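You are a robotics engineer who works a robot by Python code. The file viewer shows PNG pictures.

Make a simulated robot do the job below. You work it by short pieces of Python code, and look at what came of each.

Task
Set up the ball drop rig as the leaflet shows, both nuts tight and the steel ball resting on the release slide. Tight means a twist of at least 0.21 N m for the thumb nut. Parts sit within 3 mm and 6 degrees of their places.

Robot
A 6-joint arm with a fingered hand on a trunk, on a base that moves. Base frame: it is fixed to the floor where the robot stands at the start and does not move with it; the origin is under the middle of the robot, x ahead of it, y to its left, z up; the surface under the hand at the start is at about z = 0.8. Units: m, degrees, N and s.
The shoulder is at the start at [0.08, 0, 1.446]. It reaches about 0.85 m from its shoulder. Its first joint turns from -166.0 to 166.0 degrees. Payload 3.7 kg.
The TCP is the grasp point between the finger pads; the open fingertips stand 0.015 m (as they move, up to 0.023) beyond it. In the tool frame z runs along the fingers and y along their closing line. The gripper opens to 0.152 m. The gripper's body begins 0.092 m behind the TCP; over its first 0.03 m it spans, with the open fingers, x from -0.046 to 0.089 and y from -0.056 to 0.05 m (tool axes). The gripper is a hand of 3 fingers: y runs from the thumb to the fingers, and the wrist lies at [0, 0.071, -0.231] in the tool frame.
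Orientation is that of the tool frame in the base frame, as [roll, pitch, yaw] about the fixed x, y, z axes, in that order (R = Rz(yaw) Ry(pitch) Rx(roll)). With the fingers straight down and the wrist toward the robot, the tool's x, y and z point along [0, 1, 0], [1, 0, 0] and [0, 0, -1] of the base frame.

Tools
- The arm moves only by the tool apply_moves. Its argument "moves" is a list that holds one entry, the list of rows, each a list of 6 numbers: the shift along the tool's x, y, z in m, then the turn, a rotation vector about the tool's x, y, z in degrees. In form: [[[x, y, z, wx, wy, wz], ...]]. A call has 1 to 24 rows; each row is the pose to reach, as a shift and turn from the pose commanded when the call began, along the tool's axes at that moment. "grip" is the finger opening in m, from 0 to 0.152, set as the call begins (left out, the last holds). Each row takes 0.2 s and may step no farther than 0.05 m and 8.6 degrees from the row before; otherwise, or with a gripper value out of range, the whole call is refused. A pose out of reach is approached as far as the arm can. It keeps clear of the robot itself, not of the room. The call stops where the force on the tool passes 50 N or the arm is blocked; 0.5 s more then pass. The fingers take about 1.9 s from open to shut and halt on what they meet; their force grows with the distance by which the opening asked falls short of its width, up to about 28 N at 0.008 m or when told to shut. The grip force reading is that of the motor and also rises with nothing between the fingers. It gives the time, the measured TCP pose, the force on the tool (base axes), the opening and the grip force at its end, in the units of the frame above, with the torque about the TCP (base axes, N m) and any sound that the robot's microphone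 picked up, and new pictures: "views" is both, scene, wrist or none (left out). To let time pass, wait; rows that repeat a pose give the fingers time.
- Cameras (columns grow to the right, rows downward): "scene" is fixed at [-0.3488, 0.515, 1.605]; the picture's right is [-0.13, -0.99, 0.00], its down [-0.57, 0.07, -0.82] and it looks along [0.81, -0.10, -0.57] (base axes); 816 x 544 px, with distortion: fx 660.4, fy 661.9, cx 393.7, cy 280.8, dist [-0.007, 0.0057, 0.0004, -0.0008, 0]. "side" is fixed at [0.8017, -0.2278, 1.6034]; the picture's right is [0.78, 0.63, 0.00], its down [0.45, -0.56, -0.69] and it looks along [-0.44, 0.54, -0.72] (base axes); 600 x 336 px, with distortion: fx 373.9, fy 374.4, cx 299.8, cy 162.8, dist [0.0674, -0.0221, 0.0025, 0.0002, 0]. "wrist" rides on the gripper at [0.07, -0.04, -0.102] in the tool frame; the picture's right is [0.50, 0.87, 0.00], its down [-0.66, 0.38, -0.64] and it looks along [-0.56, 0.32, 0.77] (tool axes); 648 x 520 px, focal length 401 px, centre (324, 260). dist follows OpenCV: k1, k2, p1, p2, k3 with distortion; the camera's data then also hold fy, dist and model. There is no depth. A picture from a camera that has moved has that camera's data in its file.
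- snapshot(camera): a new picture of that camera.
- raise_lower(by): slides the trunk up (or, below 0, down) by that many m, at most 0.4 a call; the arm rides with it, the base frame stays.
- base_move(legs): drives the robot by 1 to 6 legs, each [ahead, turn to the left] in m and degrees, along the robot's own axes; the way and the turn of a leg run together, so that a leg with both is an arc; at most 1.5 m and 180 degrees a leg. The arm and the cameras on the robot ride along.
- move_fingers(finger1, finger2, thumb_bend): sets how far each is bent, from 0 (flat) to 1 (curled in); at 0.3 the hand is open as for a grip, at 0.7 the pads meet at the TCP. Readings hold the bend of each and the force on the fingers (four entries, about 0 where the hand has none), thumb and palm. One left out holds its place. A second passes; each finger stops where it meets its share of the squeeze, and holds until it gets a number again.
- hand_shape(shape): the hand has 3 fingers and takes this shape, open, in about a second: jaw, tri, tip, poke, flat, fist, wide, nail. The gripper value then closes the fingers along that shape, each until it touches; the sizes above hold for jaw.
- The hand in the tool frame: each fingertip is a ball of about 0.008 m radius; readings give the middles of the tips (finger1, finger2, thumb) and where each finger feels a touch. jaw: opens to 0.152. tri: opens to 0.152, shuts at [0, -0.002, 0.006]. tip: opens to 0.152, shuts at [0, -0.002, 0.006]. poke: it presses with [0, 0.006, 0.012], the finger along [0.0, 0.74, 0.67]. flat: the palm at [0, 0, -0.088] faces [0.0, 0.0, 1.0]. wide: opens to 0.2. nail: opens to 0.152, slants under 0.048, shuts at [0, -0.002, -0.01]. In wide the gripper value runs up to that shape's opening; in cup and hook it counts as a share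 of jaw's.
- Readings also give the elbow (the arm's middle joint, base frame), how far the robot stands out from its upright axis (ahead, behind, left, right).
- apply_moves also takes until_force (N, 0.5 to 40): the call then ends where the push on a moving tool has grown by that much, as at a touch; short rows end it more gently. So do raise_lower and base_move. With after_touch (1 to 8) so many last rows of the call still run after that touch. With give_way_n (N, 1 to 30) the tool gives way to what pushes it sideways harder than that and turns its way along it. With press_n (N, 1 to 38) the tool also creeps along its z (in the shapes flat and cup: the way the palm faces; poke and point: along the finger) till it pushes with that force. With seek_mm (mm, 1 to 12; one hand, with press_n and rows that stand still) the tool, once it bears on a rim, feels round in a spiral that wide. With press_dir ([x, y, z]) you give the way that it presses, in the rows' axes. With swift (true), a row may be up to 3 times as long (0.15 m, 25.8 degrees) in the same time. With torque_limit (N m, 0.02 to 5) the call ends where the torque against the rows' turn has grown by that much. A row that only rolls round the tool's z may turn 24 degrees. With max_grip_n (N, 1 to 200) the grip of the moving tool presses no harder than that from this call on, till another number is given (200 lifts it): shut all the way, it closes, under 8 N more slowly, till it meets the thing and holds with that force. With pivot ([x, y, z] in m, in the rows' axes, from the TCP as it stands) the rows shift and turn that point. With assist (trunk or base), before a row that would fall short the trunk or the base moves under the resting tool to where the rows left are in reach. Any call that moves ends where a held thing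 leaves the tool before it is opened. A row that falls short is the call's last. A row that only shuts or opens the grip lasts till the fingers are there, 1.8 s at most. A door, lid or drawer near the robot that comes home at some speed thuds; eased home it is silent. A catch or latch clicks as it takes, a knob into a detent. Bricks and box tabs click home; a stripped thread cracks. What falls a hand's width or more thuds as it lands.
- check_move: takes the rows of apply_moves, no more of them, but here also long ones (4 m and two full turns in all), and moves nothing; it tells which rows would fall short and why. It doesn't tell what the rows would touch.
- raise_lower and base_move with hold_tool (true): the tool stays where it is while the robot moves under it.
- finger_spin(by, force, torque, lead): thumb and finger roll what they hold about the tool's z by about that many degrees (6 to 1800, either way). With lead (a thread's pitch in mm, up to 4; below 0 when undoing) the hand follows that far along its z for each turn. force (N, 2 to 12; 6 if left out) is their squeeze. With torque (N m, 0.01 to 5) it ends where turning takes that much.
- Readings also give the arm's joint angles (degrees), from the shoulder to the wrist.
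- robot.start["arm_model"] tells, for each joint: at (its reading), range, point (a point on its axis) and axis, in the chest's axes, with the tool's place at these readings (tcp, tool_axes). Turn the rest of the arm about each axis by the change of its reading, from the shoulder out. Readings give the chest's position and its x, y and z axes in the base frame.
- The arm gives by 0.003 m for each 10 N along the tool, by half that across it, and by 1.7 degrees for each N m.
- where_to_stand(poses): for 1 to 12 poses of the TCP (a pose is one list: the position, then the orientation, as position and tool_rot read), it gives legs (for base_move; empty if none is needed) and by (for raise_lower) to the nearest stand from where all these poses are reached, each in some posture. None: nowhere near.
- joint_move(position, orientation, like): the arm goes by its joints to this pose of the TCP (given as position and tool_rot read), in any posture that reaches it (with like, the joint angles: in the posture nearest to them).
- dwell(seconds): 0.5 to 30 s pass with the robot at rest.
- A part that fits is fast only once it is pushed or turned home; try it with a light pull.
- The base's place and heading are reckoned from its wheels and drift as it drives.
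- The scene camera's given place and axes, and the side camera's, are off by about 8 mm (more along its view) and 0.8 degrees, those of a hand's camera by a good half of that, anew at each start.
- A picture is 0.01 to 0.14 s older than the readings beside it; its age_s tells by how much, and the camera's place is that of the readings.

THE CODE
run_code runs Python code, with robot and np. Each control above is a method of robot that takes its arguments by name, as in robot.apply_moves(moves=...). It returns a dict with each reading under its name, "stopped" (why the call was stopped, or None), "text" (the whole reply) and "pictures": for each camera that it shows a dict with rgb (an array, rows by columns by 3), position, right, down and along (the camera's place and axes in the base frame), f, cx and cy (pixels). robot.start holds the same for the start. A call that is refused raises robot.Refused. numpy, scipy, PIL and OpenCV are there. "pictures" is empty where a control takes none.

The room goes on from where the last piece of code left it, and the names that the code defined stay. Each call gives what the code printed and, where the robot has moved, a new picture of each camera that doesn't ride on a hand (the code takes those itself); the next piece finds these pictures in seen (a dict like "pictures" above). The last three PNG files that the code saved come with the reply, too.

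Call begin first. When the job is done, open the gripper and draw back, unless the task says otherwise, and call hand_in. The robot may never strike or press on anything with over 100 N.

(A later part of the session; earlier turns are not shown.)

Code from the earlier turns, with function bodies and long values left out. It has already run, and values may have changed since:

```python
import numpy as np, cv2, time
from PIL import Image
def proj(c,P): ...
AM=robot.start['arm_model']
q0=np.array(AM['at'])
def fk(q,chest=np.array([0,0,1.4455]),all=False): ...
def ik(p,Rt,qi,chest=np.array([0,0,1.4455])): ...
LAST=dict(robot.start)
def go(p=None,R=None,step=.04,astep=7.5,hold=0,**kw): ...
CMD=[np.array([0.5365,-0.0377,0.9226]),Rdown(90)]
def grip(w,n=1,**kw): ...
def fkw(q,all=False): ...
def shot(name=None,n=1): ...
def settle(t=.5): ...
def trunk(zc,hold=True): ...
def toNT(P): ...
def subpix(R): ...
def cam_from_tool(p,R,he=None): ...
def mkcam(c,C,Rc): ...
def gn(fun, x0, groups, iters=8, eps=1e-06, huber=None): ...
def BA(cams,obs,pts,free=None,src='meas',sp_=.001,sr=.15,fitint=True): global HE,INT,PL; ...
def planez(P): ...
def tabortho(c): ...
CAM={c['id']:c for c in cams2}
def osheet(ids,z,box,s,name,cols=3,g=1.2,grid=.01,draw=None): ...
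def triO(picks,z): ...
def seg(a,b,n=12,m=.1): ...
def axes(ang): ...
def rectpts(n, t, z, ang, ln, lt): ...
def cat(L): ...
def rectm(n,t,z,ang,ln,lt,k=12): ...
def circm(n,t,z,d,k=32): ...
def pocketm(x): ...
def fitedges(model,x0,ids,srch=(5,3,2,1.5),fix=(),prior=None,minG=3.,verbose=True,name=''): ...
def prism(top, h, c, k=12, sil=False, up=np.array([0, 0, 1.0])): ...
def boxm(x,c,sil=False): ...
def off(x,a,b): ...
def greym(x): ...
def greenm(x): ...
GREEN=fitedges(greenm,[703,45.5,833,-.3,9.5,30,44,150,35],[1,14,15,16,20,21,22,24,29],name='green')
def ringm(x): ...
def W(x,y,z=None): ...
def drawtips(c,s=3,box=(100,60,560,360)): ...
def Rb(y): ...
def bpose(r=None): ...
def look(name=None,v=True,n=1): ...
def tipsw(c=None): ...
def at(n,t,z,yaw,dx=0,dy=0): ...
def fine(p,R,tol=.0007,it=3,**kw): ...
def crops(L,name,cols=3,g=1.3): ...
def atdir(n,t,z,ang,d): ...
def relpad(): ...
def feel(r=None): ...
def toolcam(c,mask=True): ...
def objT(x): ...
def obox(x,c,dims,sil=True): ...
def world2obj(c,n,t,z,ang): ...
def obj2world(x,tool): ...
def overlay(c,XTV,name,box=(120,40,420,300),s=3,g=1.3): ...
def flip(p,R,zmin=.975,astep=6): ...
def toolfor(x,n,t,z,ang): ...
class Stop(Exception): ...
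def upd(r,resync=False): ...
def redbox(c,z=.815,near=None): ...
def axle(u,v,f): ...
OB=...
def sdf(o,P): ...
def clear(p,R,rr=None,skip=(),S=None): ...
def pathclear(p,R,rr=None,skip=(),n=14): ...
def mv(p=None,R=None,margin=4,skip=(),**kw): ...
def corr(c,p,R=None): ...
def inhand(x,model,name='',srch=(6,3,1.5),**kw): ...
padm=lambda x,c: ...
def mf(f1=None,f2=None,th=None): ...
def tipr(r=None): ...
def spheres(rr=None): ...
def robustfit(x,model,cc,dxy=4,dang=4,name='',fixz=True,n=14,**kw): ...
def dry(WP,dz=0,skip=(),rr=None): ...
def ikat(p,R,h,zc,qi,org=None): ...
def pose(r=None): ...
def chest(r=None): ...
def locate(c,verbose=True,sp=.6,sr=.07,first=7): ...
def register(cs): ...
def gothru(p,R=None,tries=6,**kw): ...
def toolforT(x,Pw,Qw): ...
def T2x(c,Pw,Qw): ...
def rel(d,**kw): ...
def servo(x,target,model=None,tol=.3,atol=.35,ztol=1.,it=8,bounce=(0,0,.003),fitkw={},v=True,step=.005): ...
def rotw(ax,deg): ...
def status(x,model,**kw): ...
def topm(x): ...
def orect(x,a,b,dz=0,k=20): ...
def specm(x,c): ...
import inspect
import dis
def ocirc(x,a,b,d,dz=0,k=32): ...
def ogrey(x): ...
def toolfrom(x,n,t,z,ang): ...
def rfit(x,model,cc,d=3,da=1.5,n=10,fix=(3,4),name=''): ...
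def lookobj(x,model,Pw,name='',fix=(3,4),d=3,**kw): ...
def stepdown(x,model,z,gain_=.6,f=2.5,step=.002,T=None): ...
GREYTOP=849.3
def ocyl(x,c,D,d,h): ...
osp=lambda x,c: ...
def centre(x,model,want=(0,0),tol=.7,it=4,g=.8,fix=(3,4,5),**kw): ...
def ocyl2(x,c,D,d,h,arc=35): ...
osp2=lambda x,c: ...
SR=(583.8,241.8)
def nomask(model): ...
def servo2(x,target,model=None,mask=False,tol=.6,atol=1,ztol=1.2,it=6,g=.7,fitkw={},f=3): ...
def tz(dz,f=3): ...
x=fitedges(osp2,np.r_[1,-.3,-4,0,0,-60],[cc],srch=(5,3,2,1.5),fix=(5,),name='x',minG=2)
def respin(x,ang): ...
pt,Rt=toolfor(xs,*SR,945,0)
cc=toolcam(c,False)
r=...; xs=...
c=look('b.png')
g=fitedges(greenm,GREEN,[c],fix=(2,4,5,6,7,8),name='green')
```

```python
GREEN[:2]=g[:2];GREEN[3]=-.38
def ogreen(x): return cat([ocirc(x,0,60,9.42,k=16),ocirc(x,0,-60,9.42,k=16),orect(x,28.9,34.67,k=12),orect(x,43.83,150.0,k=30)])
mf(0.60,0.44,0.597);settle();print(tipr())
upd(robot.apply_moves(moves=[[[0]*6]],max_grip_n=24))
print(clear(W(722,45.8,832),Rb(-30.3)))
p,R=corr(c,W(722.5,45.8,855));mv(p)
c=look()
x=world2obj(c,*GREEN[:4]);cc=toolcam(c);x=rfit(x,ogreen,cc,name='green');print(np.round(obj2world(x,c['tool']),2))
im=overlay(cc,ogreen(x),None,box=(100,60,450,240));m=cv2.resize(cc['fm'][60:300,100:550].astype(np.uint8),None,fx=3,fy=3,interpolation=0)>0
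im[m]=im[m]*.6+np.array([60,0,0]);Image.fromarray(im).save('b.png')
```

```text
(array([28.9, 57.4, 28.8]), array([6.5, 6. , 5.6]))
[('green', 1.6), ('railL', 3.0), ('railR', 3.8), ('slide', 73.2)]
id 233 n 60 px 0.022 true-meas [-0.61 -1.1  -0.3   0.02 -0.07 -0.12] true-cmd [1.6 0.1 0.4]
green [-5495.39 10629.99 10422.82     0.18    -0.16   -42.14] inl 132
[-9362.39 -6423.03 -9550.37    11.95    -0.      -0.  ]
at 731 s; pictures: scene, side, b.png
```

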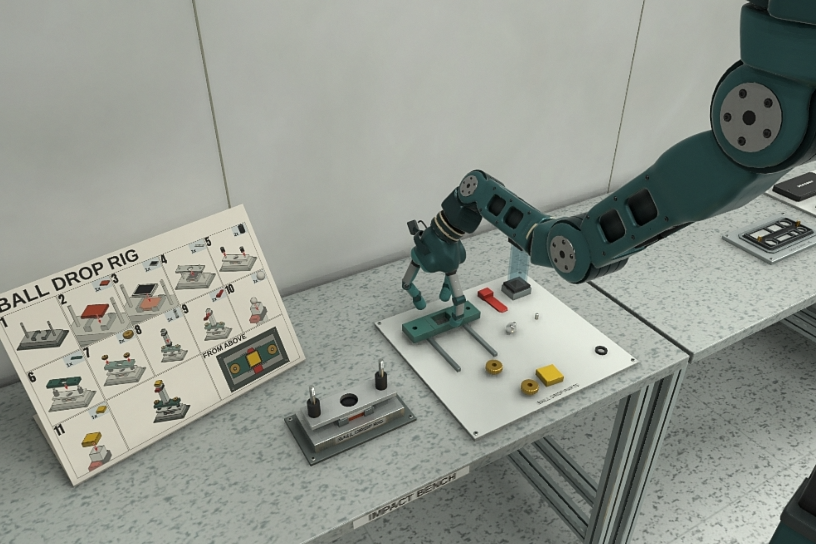

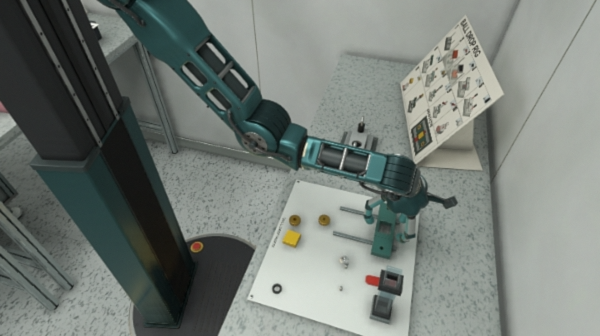

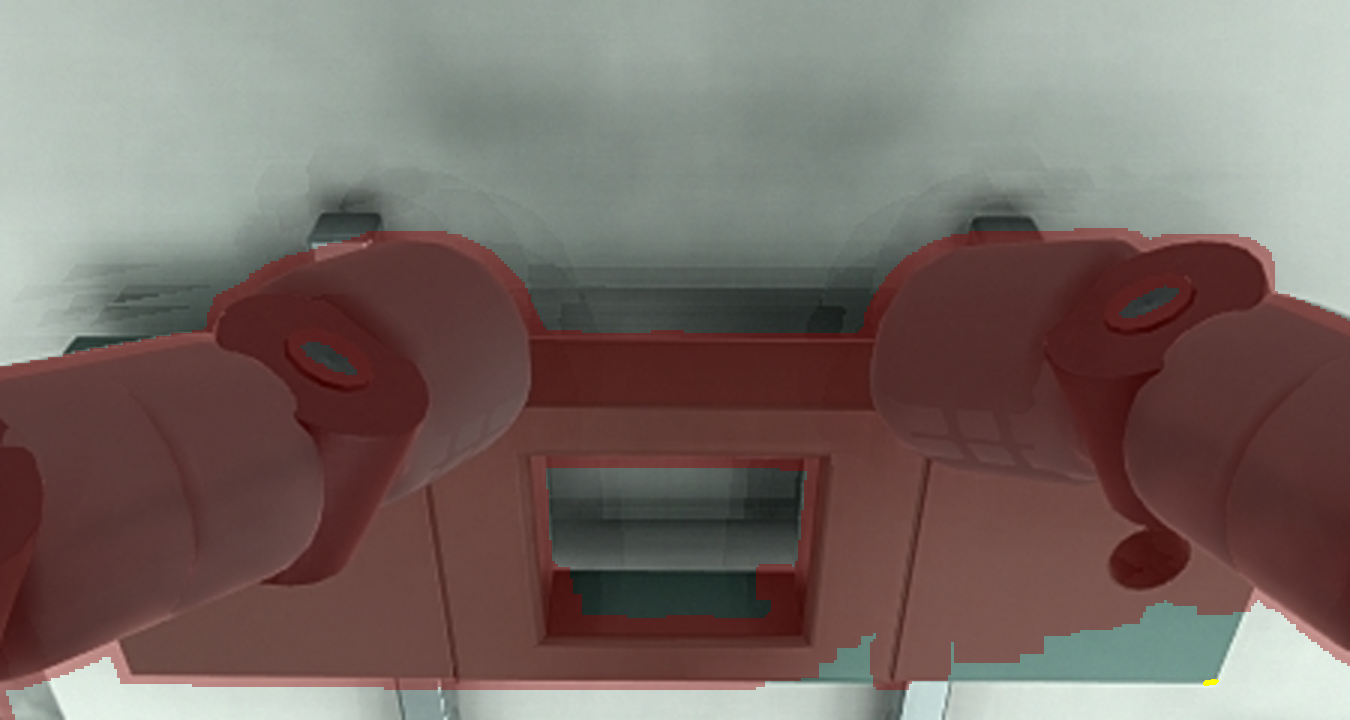

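```python
def toolcam(c,mask=True):
    cc=mkcam(c,*cam_from_tool(np.zeros(3),np.eye(3)))
    if mask:
        im=cv2.GaussianBlur(c['rgb'],(0,0),.8).astype(float);r_,g_,b_=im[...,0],im[...,1],im[...,2]
        m=((g_>1.3*r_+3)&(b_>1.22*r_+3)&(b_>.86*g_)).astype(np.uint8)
        if mask=='geo':
            S=spheres(np.linalg.norm(np.array(c['tips'])[:,:2],axis=1)*1000)[:90];G=np.zeros(m.shape,np.uint8)
            for s_ in S:
                P=s_[:3]/1000;d=(P-cc['position'])@cc['along']
                if d<.02: continue
                v=P-cc['position'];v/=np.linalg.norm(v);a=np.cross(v,[0,0,1.]);a/=np.linalg.norm(a);b=np.cross(v,a);t_=np.linspace(0,2*np.pi,20)[:,None]
                u=proj(cc,P+(s_[3]+1.5)/1000*(np.cos(t_)*a+np.sin(t_)*b))
                if abs(u).max()<3000: cv2.fillConvexPoly(G,np.round(u).astype(np.int32),1)
            cc['fm']=G>0;return cc
        m=cv2.morphologyEx(m,cv2.MORPH_OPEN,np.ones((3,3)))
        cc['fm']=cv2.dilate(m,np.ones((9,9)))>0
    return cc
def showmask(cc,X,name,box=(100,60,450,240),s=3,g=1.3):
    im=overlay(cc,X,None,box=box,s=s,g=g);x0,y0,w_,h_=box
    if 'fm' in cc:
        m=cv2.resize(cc['fm'][y0:y0+h_,x0:x0+w_].astype(np.uint8),None,fx=s,fy=s,interpolation=0)>0
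        im[m]=im[m]*.7+np.array([40,0,0])
    Image.fromarray(im).save(name)
x=world2obj(c,*GREEN[:4]);print(np.round(x,2));cc=toolcam(c,'geo');x=fitedges(ogreen,x,[cc],srch=(3,2,1.5),name='green');print(np.round(obj2world(x,c['tool']),2))
showmask(cc,ogreen(x),'b.png')
```

```text
[-20.04   8.31  22.8    0.18  -0.16 -29.82]
green [-20.64   8.6   24.38  -0.79  -1.72 -29.95] n [78] med px 0.2
[702.03  45.91 831.09  -0.24   1.83   0.05]
at 731 s; pictures: b.png
```

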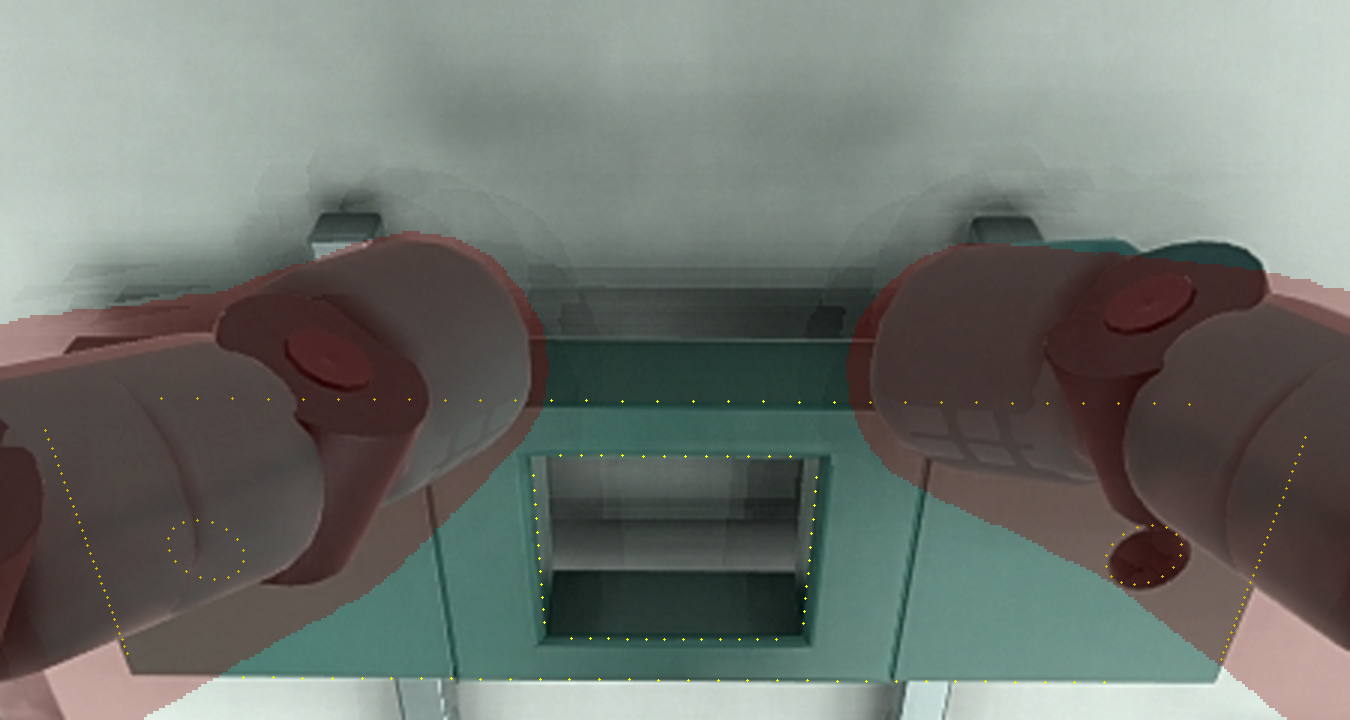

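```python
im=cv2.GaussianBlur(c['rgb'],(0,0),1.5).astype(float)
rat=im[...,2]/(im[...,1]+1e-6)
v=np.clip((rat-.8)/.25,0,1)*255
Image.fromarray(cv2.resize(v[60:330,100:550].astype(np.uint8),None,fx=2.5,fy=2.5)).save('b.png')
for p_ in [(200,270),(320,203),(450,270),(250,180),(150,230),(420,180),(520,200)]: print(p_,np.round(im[p_[1],p_[0]]),round(rat[p_[1],p_[0]],3))
```

```text
(200, 270) [62. 97. 90.] 0.928
(320, 203) [47. 75. 68.] 0.907
(450, 270) [ 83. 112. 104.] 0.929
(250, 180) [39. 78. 76.] 0.974
(150, 230) [35. 73. 70.] 0.959
(420, 180) [29. 58. 56.] 0.966
(520, 200) [32. 58. 55.] 0.948
at 731 s; pictures: b.png
```

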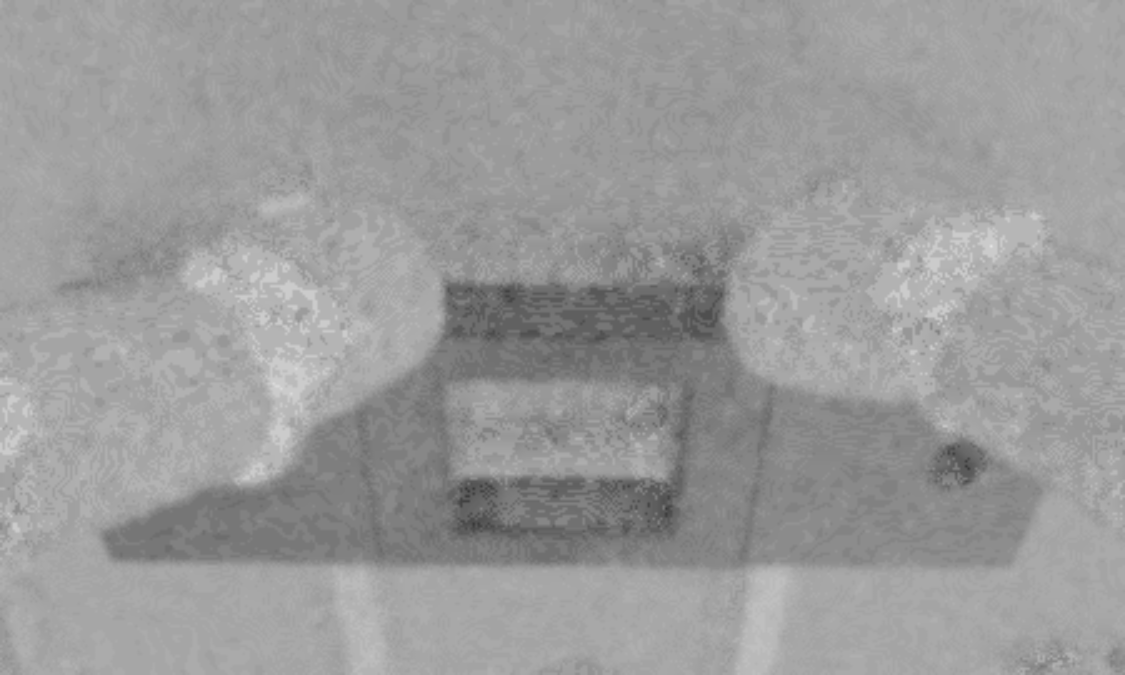

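```python
FM_PLATE=toolcam(CAM[196])['fm']
_toolcam1=toolcam
def toolcam(c,mask=True):
    if isinstance(mask,np.ndarray):
        cc=_toolcam1(c,False);cc['fm']=mask;return cc
    return _toolcam1(c,mask)
p,R=corr(c,W(722.5,45.8,832));r=mv(p,margin=1,until_force=3,step=.006);feel()
c=look();print(toNT(c['tool'][0])*1000)
x=world2obj(c,*GREEN[:4]);print(np.round(x,2));cc=toolcam(c,FM_PLATE)
def oseg(x,a,b,k):
    p,R=objT(x);return seg(p+R@np.array(a)/1000,p+R@np.array(b)/1000,k,.05)
def ogreenP(x,q):
    return cat([oseg(x,(q[0],-20,0),(q[0],20,0),16),oseg(x,(q[1],-75,0),(q[1],75,0),50),oseg(x,(-22,q[2],0),(22,q[2],0),24),oseg(x,(-22,q[3],0),(22,q[3],0),24),
      oseg(x,(q[4],-15,0),(q[4],15,0),14),oseg(x,(q[5],-20,-16),(q[5],20,-16),16),ocirc(x,0,-60,q[6],k=16),ocirc(x,0,60,q[6],k=16),
      oseg(x,(-12,q[7],0),(12,q[7],0),12),oseg(x,(-12,q[8],0),(12,q[8],0),12)])
q0=np.array([21.5,-21.9,75,-75,14.45,21.9,9.42,17.3,-17.3])
qg=fitedges(lambda q:ogreenP(x,q),q0,[cc],srch=(2.5,2,1.5),name='q',prior=[1.]*9)
showmask(cc,ogreenP(x,qg),'b.png',box=(100,110,450,240))
```

```text
Traceback (most recent call last):
  File "code131", line 8, in <module>
    p,R=corr(c,W(722.5,45.8,832));r=mv(p,margin=1,until_force=3,step=.006);feel()
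                                    ~~^^^^^^^^^^^^^^^^^^^^^^^^^^^^^^^^^^^^
  File "code43", line 41, in mv
    if pc[0][1]<margin: raise Exception('too close %s'%(pc,))
                        ^^^^^^^^^^^^^^^^^^^^^^^^^^^^^^^^^^^^^
Exception: too close [('green', 0.6), ('railL', 2.4), ('railR', 3.9)]
at 731 s; pictures: none, as the robot has not moved
```

```python
p,R=corr(c,W(724.5,45.8,832));r=mv(p,margin=1,until_force=3,step=.006);feel()
c=look();print(toNT(c['tool'][0])*1000)
x=world2obj(c,*GREEN[:4]);print(np.round(x,2));cc=toolcam(c,FM_PLATE)
def oseg(x,a,b,k):
    p,R=objT(x);return seg(p+R@np.array(a)/1000,p+R@np.array(b)/1000,k,.05)
def ogreenP(x,q):
    return cat([oseg(x,(q[0],-20,0),(q[0],20,0),16),oseg(x,(q[1],-75,0),(q[1],75,0),50),oseg(x,(-22,q[2],0),(22,q[2],0),24),oseg(x,(-22,q[3],0),(22,q[3],0),24),
      oseg(x,(q[4],-15,0),(q[4],15,0),14),oseg(x,(q[5],-20,-16),(q[5],20,-16),16),ocirc(x,0,-60,q[6],k=16),ocirc(x,0,60,q[6],k=16),
      oseg(x,(-12,q[7],0),(12,q[7],0),12),oseg(x,(-12,q[8],0),(12,q[8],0),12)])
q0=np.array([21.5,-21.9,75,-75,14.45,21.9,9.42,17.3,-17.3])
qg=fitedges(lambda q:ogreenP(x,q),q0,[cc],srch=(2.5,2,1.5),name='q',prior=[1.]*9)
showmask(cc,ogreenP(x,qg),'b.png',box=(100,110,450,240))
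```

```text
t 732.7 bp [724.7  46.  831.4] -30.1 F [-1.9, -0.1, 0.4] T [0.0, 0.02, 0.02] open 0.0348 gf 0.1 ff [0.0, 0.0, 0.0, 0.0] 
   tips [[23.6, 13.8, 6.8], [-49.5, 29.1, 6.0], [-0.3, -28.8, 5.6]] touch None  
id 234 n 44 px 0.031 true-meas [-0.53 -0.26  0.45  0.04 -0.03 -0.07] true-cmd [1.5 0.2 0.6]
[724.383   45.9372 832.15  ]
[-18.71  10.96  -0.53   0.15  -0.13 -29.77]
q [ 21.62 -21.53  75.02 -74.27  15.17  21.74   9.64  17.47 -16.58] n [159] med px 0.2
at 733 s; pictures: scene, side, b.png
```

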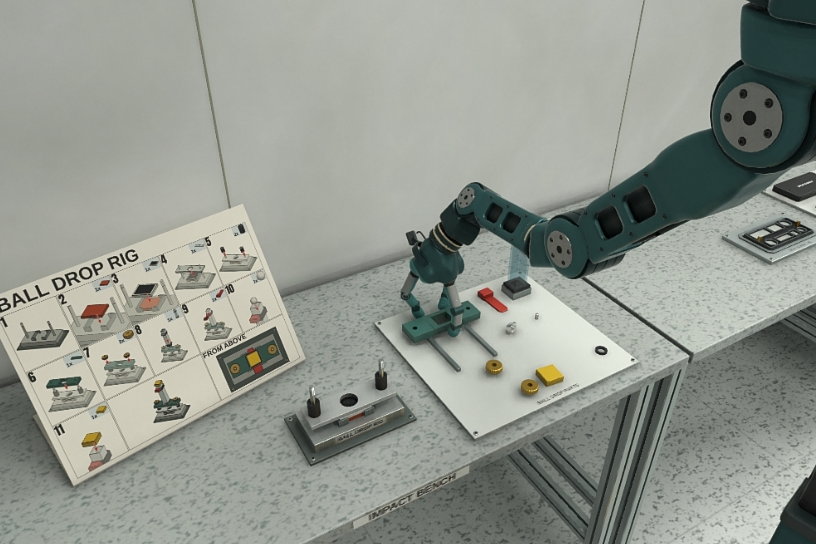

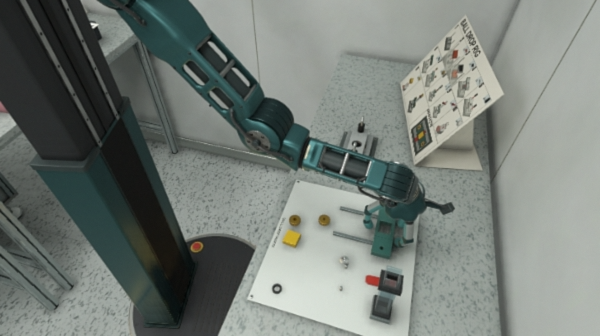

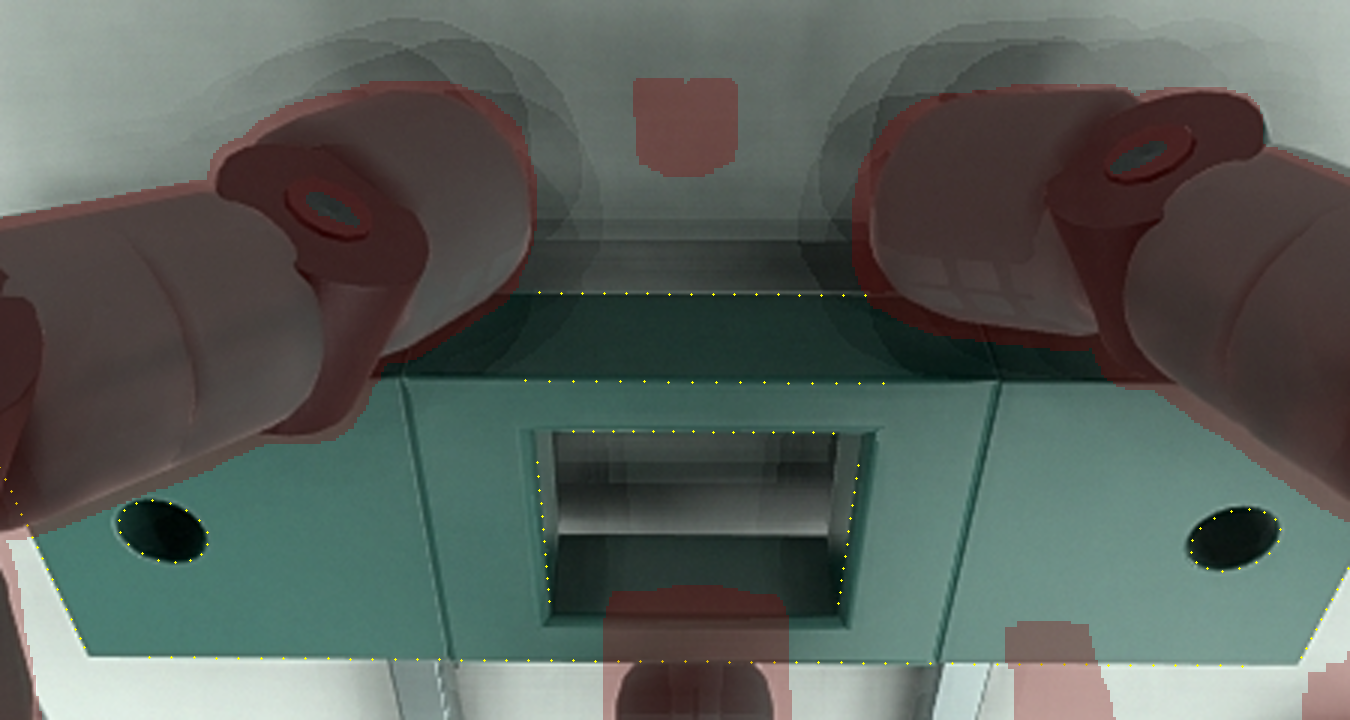

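```python
ogr=lambda x: ogreenP(x,qg)
r=go(CMD[0]+W(-6,0,0),until_force=3,step=.003);feel()
mf(None,0.60,None);settle();feel()
c=look();cc=toolcam(c,FM_PLATE);x0=x.copy();x0[:2]=[-13,7.7];x=rfit(x0,ogr,cc,fix=(),name='grip',d=2)
r=go(CMD[0]+[0,0,.008],step=.002);settle(1);feel()
c=look();cc=toolcam(c,FM_PLATE);x=rfit(x,ogr,cc,fix=(),name='lift',d=1.5);print(np.round(obj2world(x,c['tool']),2))
showmask(cc,ogr(x),'b.png',box=(100,110,450,240))
```

```text
t 734.1 bp [717.5  47.4 832.7] -30.2 F [0.0, -0.2, 0.3] T [0.01, 0.03, 0.02] open 0.0348 gf 0.0 ff [0.4, 0.1, 0.2, 0.0] 
   tips [[23.8, 13.3, 5.4], [-49.5, 29.1, 6.0], [-0.3, -28.8, 5.6]] touch [[0.0174, 0.0183, 0.006], None, None]  
t 735.8 bp [716.4  47.2 830.8] -30.1 F [-0.21, -0.7, 0.38] T [-0.01, 0.08, 0.02] open 0.0347 gf 5.2 ff [3.4, 5.9, 1.5, 0.0] 
   tips [[23.8, 13.3, 5.4], [-36.5, 20.0, 7.4], [0.0, -30.0, 5.8]] touch [[0.018, 0.0176, 0.0059], [-0.0307, 0.0177, 0.0075], [-0.006, -0.0258, 0.0061]]  
id 235 n 45 px 0.03 true-meas [ 0.26 -0.23  1.14  0.02  0.02 -0.05] true-cmd [-0.5  0.5  0.3]
grip [-12.15   7.7   -0.41   0.22   0.03 -29.29] inl 112
t 738.4 bp [716.7  45.7 838.6] -30.2 F [0.14, -0.06, -1.98] T [0.0, -0.02, -0.04] open 0.0347 gf 5.8 ff [3.5, 5.3, 1.8, 0.0] 
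   tips [[23.8, 13.3, 5.4], [-36.5, 20.0, 7.4], [0.0, -30.0, 5.8]] touch [[0.0179, 0.0173, 0.0061], [-0.0309, 0.0178, 0.0076], [-0.0053, -0.0264, 0.006]]  
id 236 n 55 px 0.022 true-meas [0.21 0.54 1.43 0.01 0.06 0.  ] true-cmd [ 0.2 -0.2  0.4]
lift [-12.2    7.69   0.05   0.67   1.11 -29.19] inl 115
[702.69  45.54 839.96  -0.98  -1.37   0.14]
at 739 s; pictures: scene, side, b.png
```

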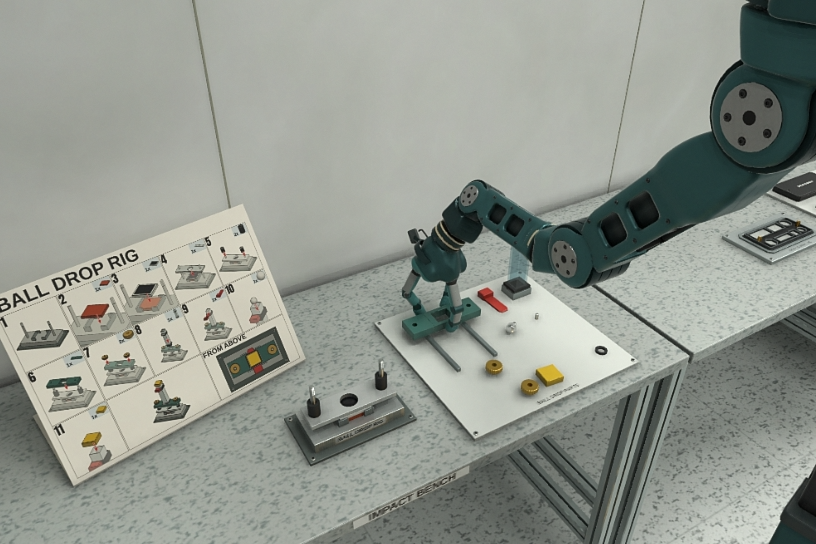

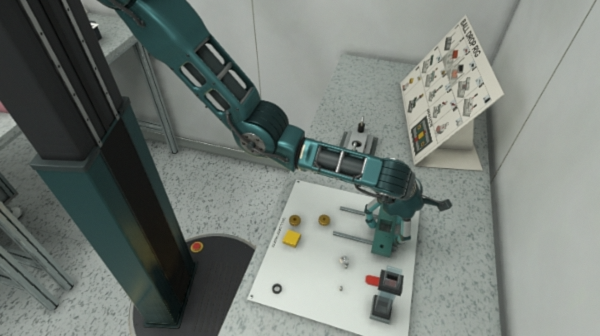

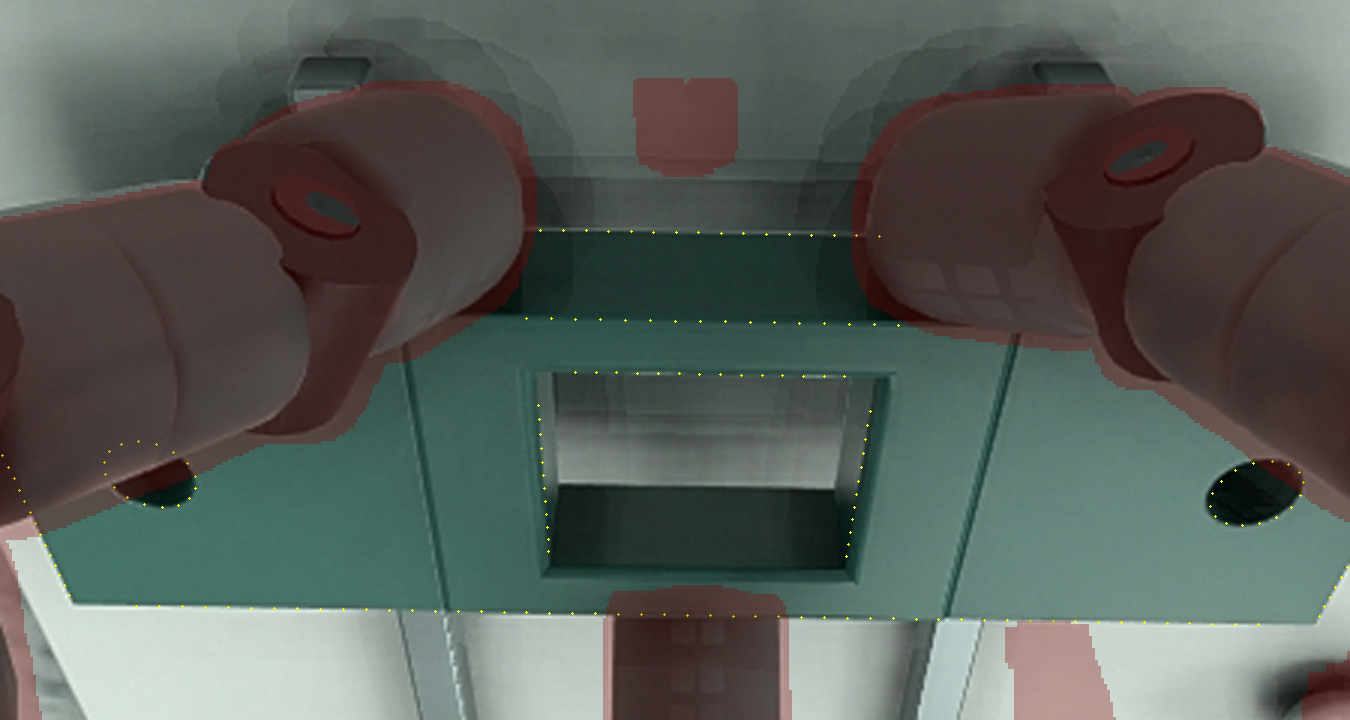

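```python
OB.pop('green',None)
r=go(CMD[0]+[0,0,.012],step=.006);settle(3)
c=shot();cc=toolcam(c,FM_PLATE);y=fitedges(ogr,x,[cc],srch=(3,1.5),name='after');feel()
assert abs(y[2]-x[2])<.6 and abs(y[3:]-x[3:]).max()<1
xb=y
mv(W(690,70,948),step=.015)
pt,Rt=toolfor(xb,583.98,301.68,942,-.17)
mv(pt,Rt,step=.015);feel()
xb,e=servo2(xb,(583.98,301.68,928,-.17),ogr,mask=FM_PLATE,tol=.5,atol=.3)
c=servo2.c;showmask(toolcam(c,FM_PLATE),ogr(xb),'b.png',box=(100,30,450,300))
```

```text
after [-12.15   7.65   0.01   0.68   1.17 -29.17] n [138] med px 0.23
t 742.7 bp [718.   45.1 852.5] -30.2 F [-0.03, 0.02, -2.21] T [0.0, -0.02, 0.03] open 0.0347 gf 5.2 ff [3.6, 5.3, 1.8, 0.1] 
   tips [[23.8, 13.3, 5.4], [-36.5, 20.0, 7.4], [0.0, -30.0, 5.8]] touch [[0.0175, 0.0174, 0.0053], [-0.0315, 0.0184, 0.0081], [-0.0052, -0.026, 0.0066]]  
fail at 1 / 8 [  24.    3.  147.    1. -115.  156.] 250.6
Traceback (most recent call last):
  File "code134", line 7, in <module>
    mv(W(690,70,948),step=.015)
    ~~^^^^^^^^^^^^^^^^^^^^^^^^^
  File "code43", line 39, in mv
    if cartok(p,R,verbose=True) is None: raise Exception('unreachable %s'%(toNT(p),))
                                         ^^^^^^^^^^^^^^^^^^^^^^^^^^^^^^^^^^^^^^^^^^^^
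Exception: unreachable [0.69  0.07  0.948]
at 743 s; pictures: scene, side
```

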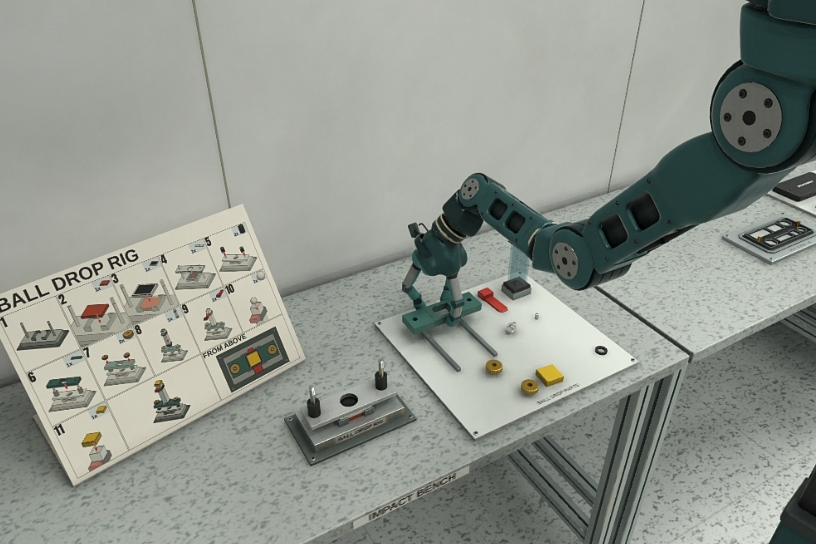

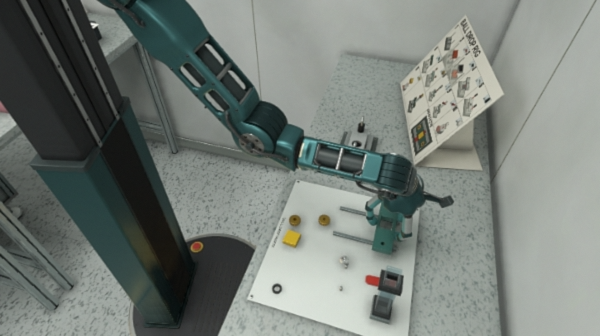

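```python
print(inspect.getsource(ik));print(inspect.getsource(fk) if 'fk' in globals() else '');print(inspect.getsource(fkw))
print(robot.start['arm_model'])
import types
mine={'g','s','x','y','p','R','r','c','e','I','ims','im','m','v','rat','z','studs','F0','SL','SR','TG','f','q0','qg','pt','Rt','xs','xg','xb','x0','cc','p_','n_'}
def gl(code):
    out={i.argval for i in dis.get_instructions(code) if i.opname=='LOAD_GLOBAL'}
    for k in code.co_consts:
        if hasattr(k,'co_code'): out|=gl(k)
    return out
ALLG=set()
for k,f_ in list(globals().items()):
    if isinstance(f_,types.FunctionType) and f_.__globals__ is globals():
        G_=gl(f_.__code__);ALLG|={a for a in G_ if a in globals() and not callable(globals()[a]) and not isinstance(globals()[a],types.ModuleType)}
        if G_&mine: print(k,G_&mine)
print(sorted(ALLG))
```

```text
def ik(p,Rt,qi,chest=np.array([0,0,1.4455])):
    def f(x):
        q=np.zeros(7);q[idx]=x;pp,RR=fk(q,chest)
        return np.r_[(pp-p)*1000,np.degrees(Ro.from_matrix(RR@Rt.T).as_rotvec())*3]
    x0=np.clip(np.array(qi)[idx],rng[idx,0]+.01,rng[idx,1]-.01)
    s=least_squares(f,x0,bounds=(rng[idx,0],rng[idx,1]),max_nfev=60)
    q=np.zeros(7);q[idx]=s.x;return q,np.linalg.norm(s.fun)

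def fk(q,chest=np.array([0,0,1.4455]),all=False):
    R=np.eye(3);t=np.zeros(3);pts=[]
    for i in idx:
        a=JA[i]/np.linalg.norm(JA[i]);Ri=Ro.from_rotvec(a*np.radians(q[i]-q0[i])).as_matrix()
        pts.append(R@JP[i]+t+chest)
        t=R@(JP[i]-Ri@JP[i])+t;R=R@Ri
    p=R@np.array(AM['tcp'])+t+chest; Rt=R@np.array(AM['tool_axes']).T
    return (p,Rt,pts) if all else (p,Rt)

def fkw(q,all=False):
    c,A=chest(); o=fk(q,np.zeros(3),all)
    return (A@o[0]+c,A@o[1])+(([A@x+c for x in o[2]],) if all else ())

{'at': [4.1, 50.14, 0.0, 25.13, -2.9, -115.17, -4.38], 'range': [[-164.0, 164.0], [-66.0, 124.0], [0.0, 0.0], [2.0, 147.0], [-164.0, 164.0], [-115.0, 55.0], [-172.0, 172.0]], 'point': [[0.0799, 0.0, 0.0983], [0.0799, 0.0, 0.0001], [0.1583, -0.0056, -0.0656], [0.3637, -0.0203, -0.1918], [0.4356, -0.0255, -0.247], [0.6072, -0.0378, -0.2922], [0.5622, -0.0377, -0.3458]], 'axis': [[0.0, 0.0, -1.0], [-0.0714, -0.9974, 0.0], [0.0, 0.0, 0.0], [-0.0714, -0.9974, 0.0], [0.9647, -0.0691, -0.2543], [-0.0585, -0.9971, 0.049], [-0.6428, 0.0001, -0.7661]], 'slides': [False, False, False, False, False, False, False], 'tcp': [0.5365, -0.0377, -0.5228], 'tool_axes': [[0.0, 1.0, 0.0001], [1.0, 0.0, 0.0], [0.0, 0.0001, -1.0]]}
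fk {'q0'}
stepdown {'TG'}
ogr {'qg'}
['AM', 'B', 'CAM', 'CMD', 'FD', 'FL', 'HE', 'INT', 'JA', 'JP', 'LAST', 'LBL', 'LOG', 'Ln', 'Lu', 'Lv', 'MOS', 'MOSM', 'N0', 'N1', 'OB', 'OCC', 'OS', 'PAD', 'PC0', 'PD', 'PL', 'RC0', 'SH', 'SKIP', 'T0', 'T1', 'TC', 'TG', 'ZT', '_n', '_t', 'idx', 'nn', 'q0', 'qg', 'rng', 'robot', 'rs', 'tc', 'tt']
at 743 s; pictures: none, as the robot has not moved
```

```python
q0=np.array(AM['at'],float)
print(np.round(toNT(fkw(np.array(LAST['joint angles']))[0])*1000,1),np.round(bpose()[0],1))
mv(W(690,70,948),step=.015)
pt,Rt=toolfor(xb,583.98,301.68,942,-.17)
mv(pt,Rt,step=.015);feel()
xb,e=servo2(xb,(583.98,301.68,928,-.17),ogr,mask=FM_PLATE,tol=.5,atol=.3)
c=servo2.c;showmask(toolcam(c,FM_PLATE),ogr(xb),'b.png',box=(100,30,450,300))
```

```text
[718.6  46.2 853.4] [718.   45.1 852.5]
t 748.5 bp [597.7 303.2 942.4] -29.3 F [0.1, 0.0, -2.5] T [0.04, -0.03, 0.02] open 0.0347 gf 5.1 ff [3.2, 5.3, 1.9, 0.0] 
   tips [[23.8, 13.3, 5.4], [-36.5, 20.0, 7.4], [0.0, -30.0, 5.8]] touch [[0.0171, 0.0172, 0.0054], [-0.0305, 0.0179, 0.0081], [-0.0059, -0.0286, 0.0057]]  
0 err [ 0.   -0.61 14.13 -0.06] tilt [-0.03  0.41] nm 91 x [-12.2   7.6   0.3   0.5   1.2 -29. ] F [0.15, -0.47, -2.09]
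1 err [-0.19  0.11 -0.59 -0.13] tilt [-0.14  0.42] nm 58 x [-12.2   7.6   0.3   0.5   1.3 -28.9] F [0.23, -0.05, -2.37]
at 751 s; pictures: scene, side, b.png
```

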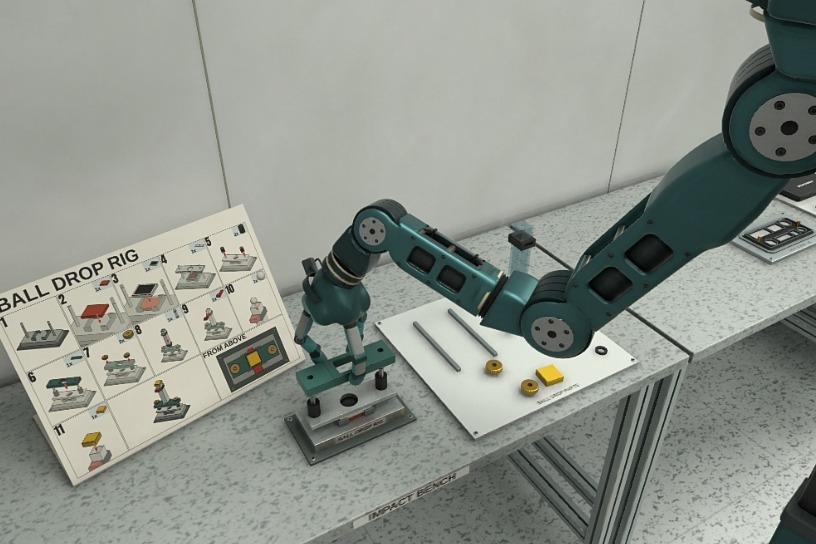

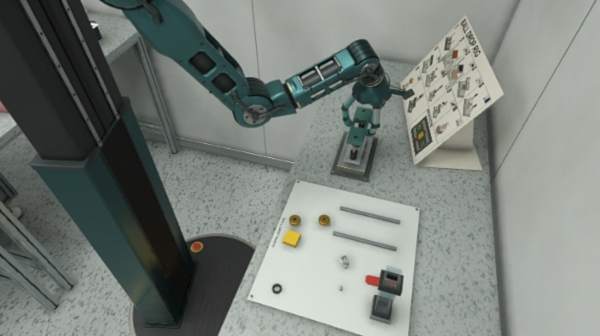

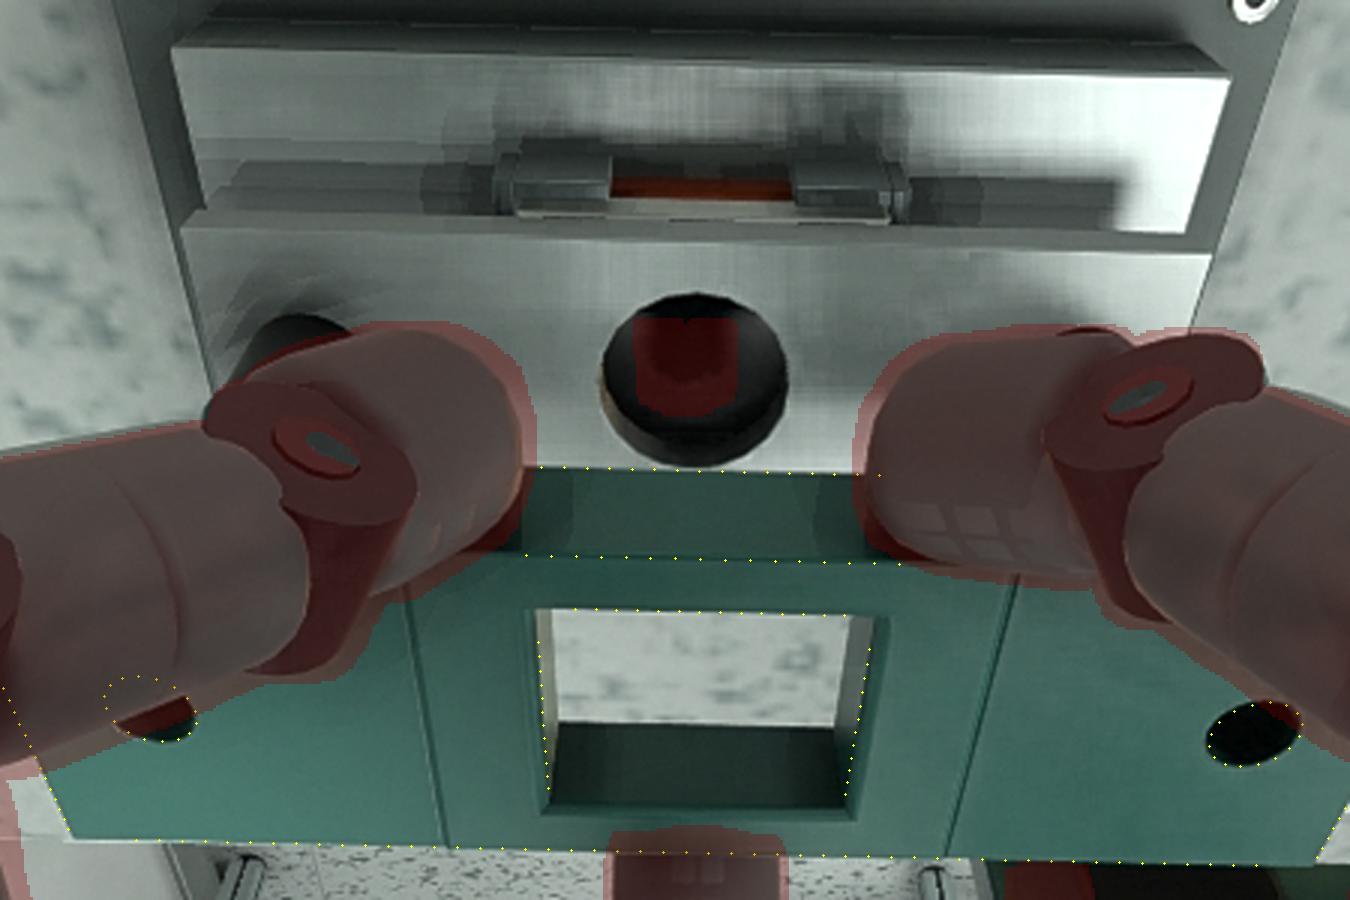

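```python
def stat(x,model,mask=False,**kw):
    c=look(v=False)
    if model is not None: x=fitedges(model,x,[toolcam(c,mask)],verbose=False,srch=(3,1.5),**kw)
    o=obj2world(x,c['tool']);stat.c=c;stat.o=o
    print('at',np.round(o,2),'nm',c['nm'],'F',LAST['mean force'],LAST['finger forces'][:2]+LAST['finger forces'][4:5],'x',np.round(x,1));return x
r=tz(-10,2.5);xb=stat(xb,ogr,FM_PLATE)
if not r['stopped']:
    r=tz(-24,3);xb=stat(xb,ogr,FM_PLATE)
feel()
```

```text
tz -10 [597.9 301.6 916.3] [598.3 302.8 917.5] [-0.7, -1.0, -2.8]
at [583.83 301.6  917.39  -0.25  -0.17   0.42] nm 34 F [-0.29, -0.06, -2.31] [3.4, 5.2, 2.0] x [-12.2   7.6   0.4   0.5   1.3 -29. ]
tz -24 [597.7 302.9 894.5] [598.3 302.8 893.5] [0.1, -0.7, -1.7]
at [583.51 302.23 894.07  -0.25  -0.21   0.55] nm 45 F [0.46, -0.28, -2.18] [3.2, 5.4, 2.0] x [-12.3   7.6   0.5   0.5   1.4 -29. ]
t 754.8 bp [597.7 302.8 894.3] -29.3 F [0.46, -0.28, -2.18] T [0.0, -0.01, -0.02] open 0.0347 gf 4.9 ff [3.2, 5.4, 2.0, 0.0] 
   tips [[23.8, 13.3, 5.4], [-36.5, 20.0, 7.4], [0.0, -30.0, 5.8]] touch [[0.0174, 0.0165, 0.0057], [-0.0309, 0.0181, 0.0082], [-0.0065, -0.0272, 0.0063]]
at 755 s; pictures: scene, side
```

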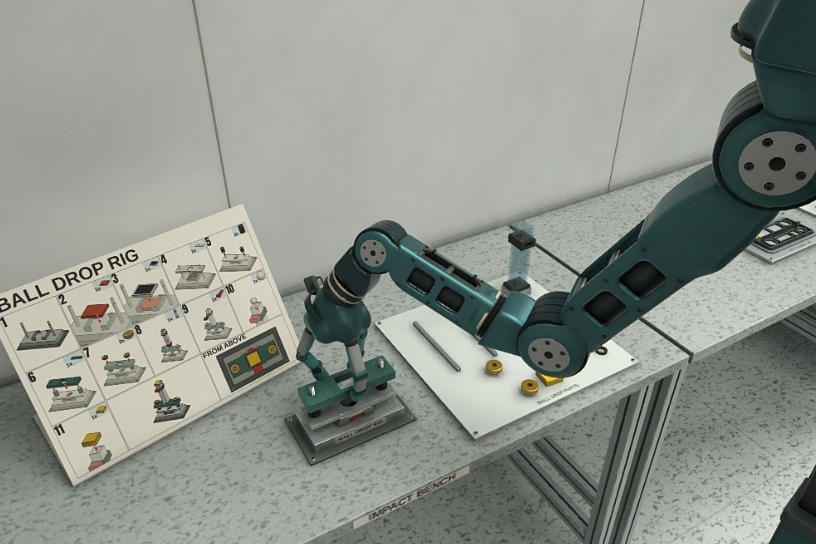

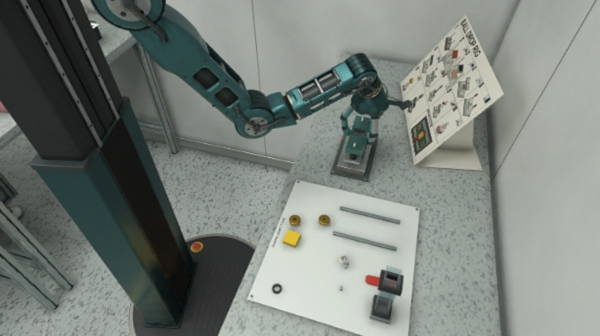

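```python
r=tz(-4.6,2.5);xb=stat(xb,ogr,FM_PLATE)
assert stat.o[2]<891.2
mf(None,0.45,None);feel()
r=go(CMD[0]+W(4,0,1.),step=.002);feel()
tz(75,None)
OB['green']=('b',583.7,302,-0.25,44,150,874,890.3)
mf(.42,.42,.42)
c=look('a.png')
gg=fitedges(greenm,np.r_[583.6,302.1,890.2,-.25,GREEN[4:]],[c],fix=(4,5,6,7,8),name='green')
overlay(c,greenm(gg),'b.png',box=(100,30,450,280))
```

```text
STOP the force on the tool changed by as much as was asked; the commanded pose is now the measured one
tz -4.6 [598.2 302.7 889.9] [598.2 302.7 889.9] [-0.2, -0.2, -2.2]
at [584.02 302.07 890.83  -0.1   -0.32   0.18] nm 57 F [0.19, 0.25, -1.85] [3.3, 5.5, 2.1] x [-12.    7.5   0.    0.8   1.4 -29.1]
t 757.8 bp [598.  303.9 890.4] -29.2 F [1.18, 0.44, -0.6] T [0.03, 0.0, 0.02] open 0.034 gf 0.6 ff [1.2, 0.0, 0.5, 0.0] 
   tips [[23.5, 12.5, 5.6], [-46.2, 27.0, 8.0], [0.2, -29.7, 4.3]] touch [[0.0171, 0.0176, 0.0044], None, [-0.0063, -0.0256, 0.0046]]  
t 758.9 bp [599.6 303.  891.3] -29.2 F [0.1, -0.5, -0.9] T [-0.02, -0.02, 0.02] open 0.0328 gf 0.2 ff [0.1, 0.0, 0.1, 0.1] 
   tips [[23.3, 13.3, 6.1], [-47.8, 27.5, 6.3], [-0.3, -28.6, 6.2]] touch None stopped in row 3: the held thing left the tool; the commanded pose is now the measured one 
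tz 75 [599.3 302.4 964.8] [599.6 303.  966.3] [0.6, -0.6, 0.4]
id 243 n 151 px 0.027 true-meas [ 0.19  0.21  1.3  -0.06  0.01 -0.05] true-cmd [ 0.2 -0.5  0.1]
green [582.98 302.21 889.95  -0.32   9.42  28.91  43.83 150.01  34.67] n [92] med px 0.26
at 762 s; pictures: scene, side, a.png, b.png
```

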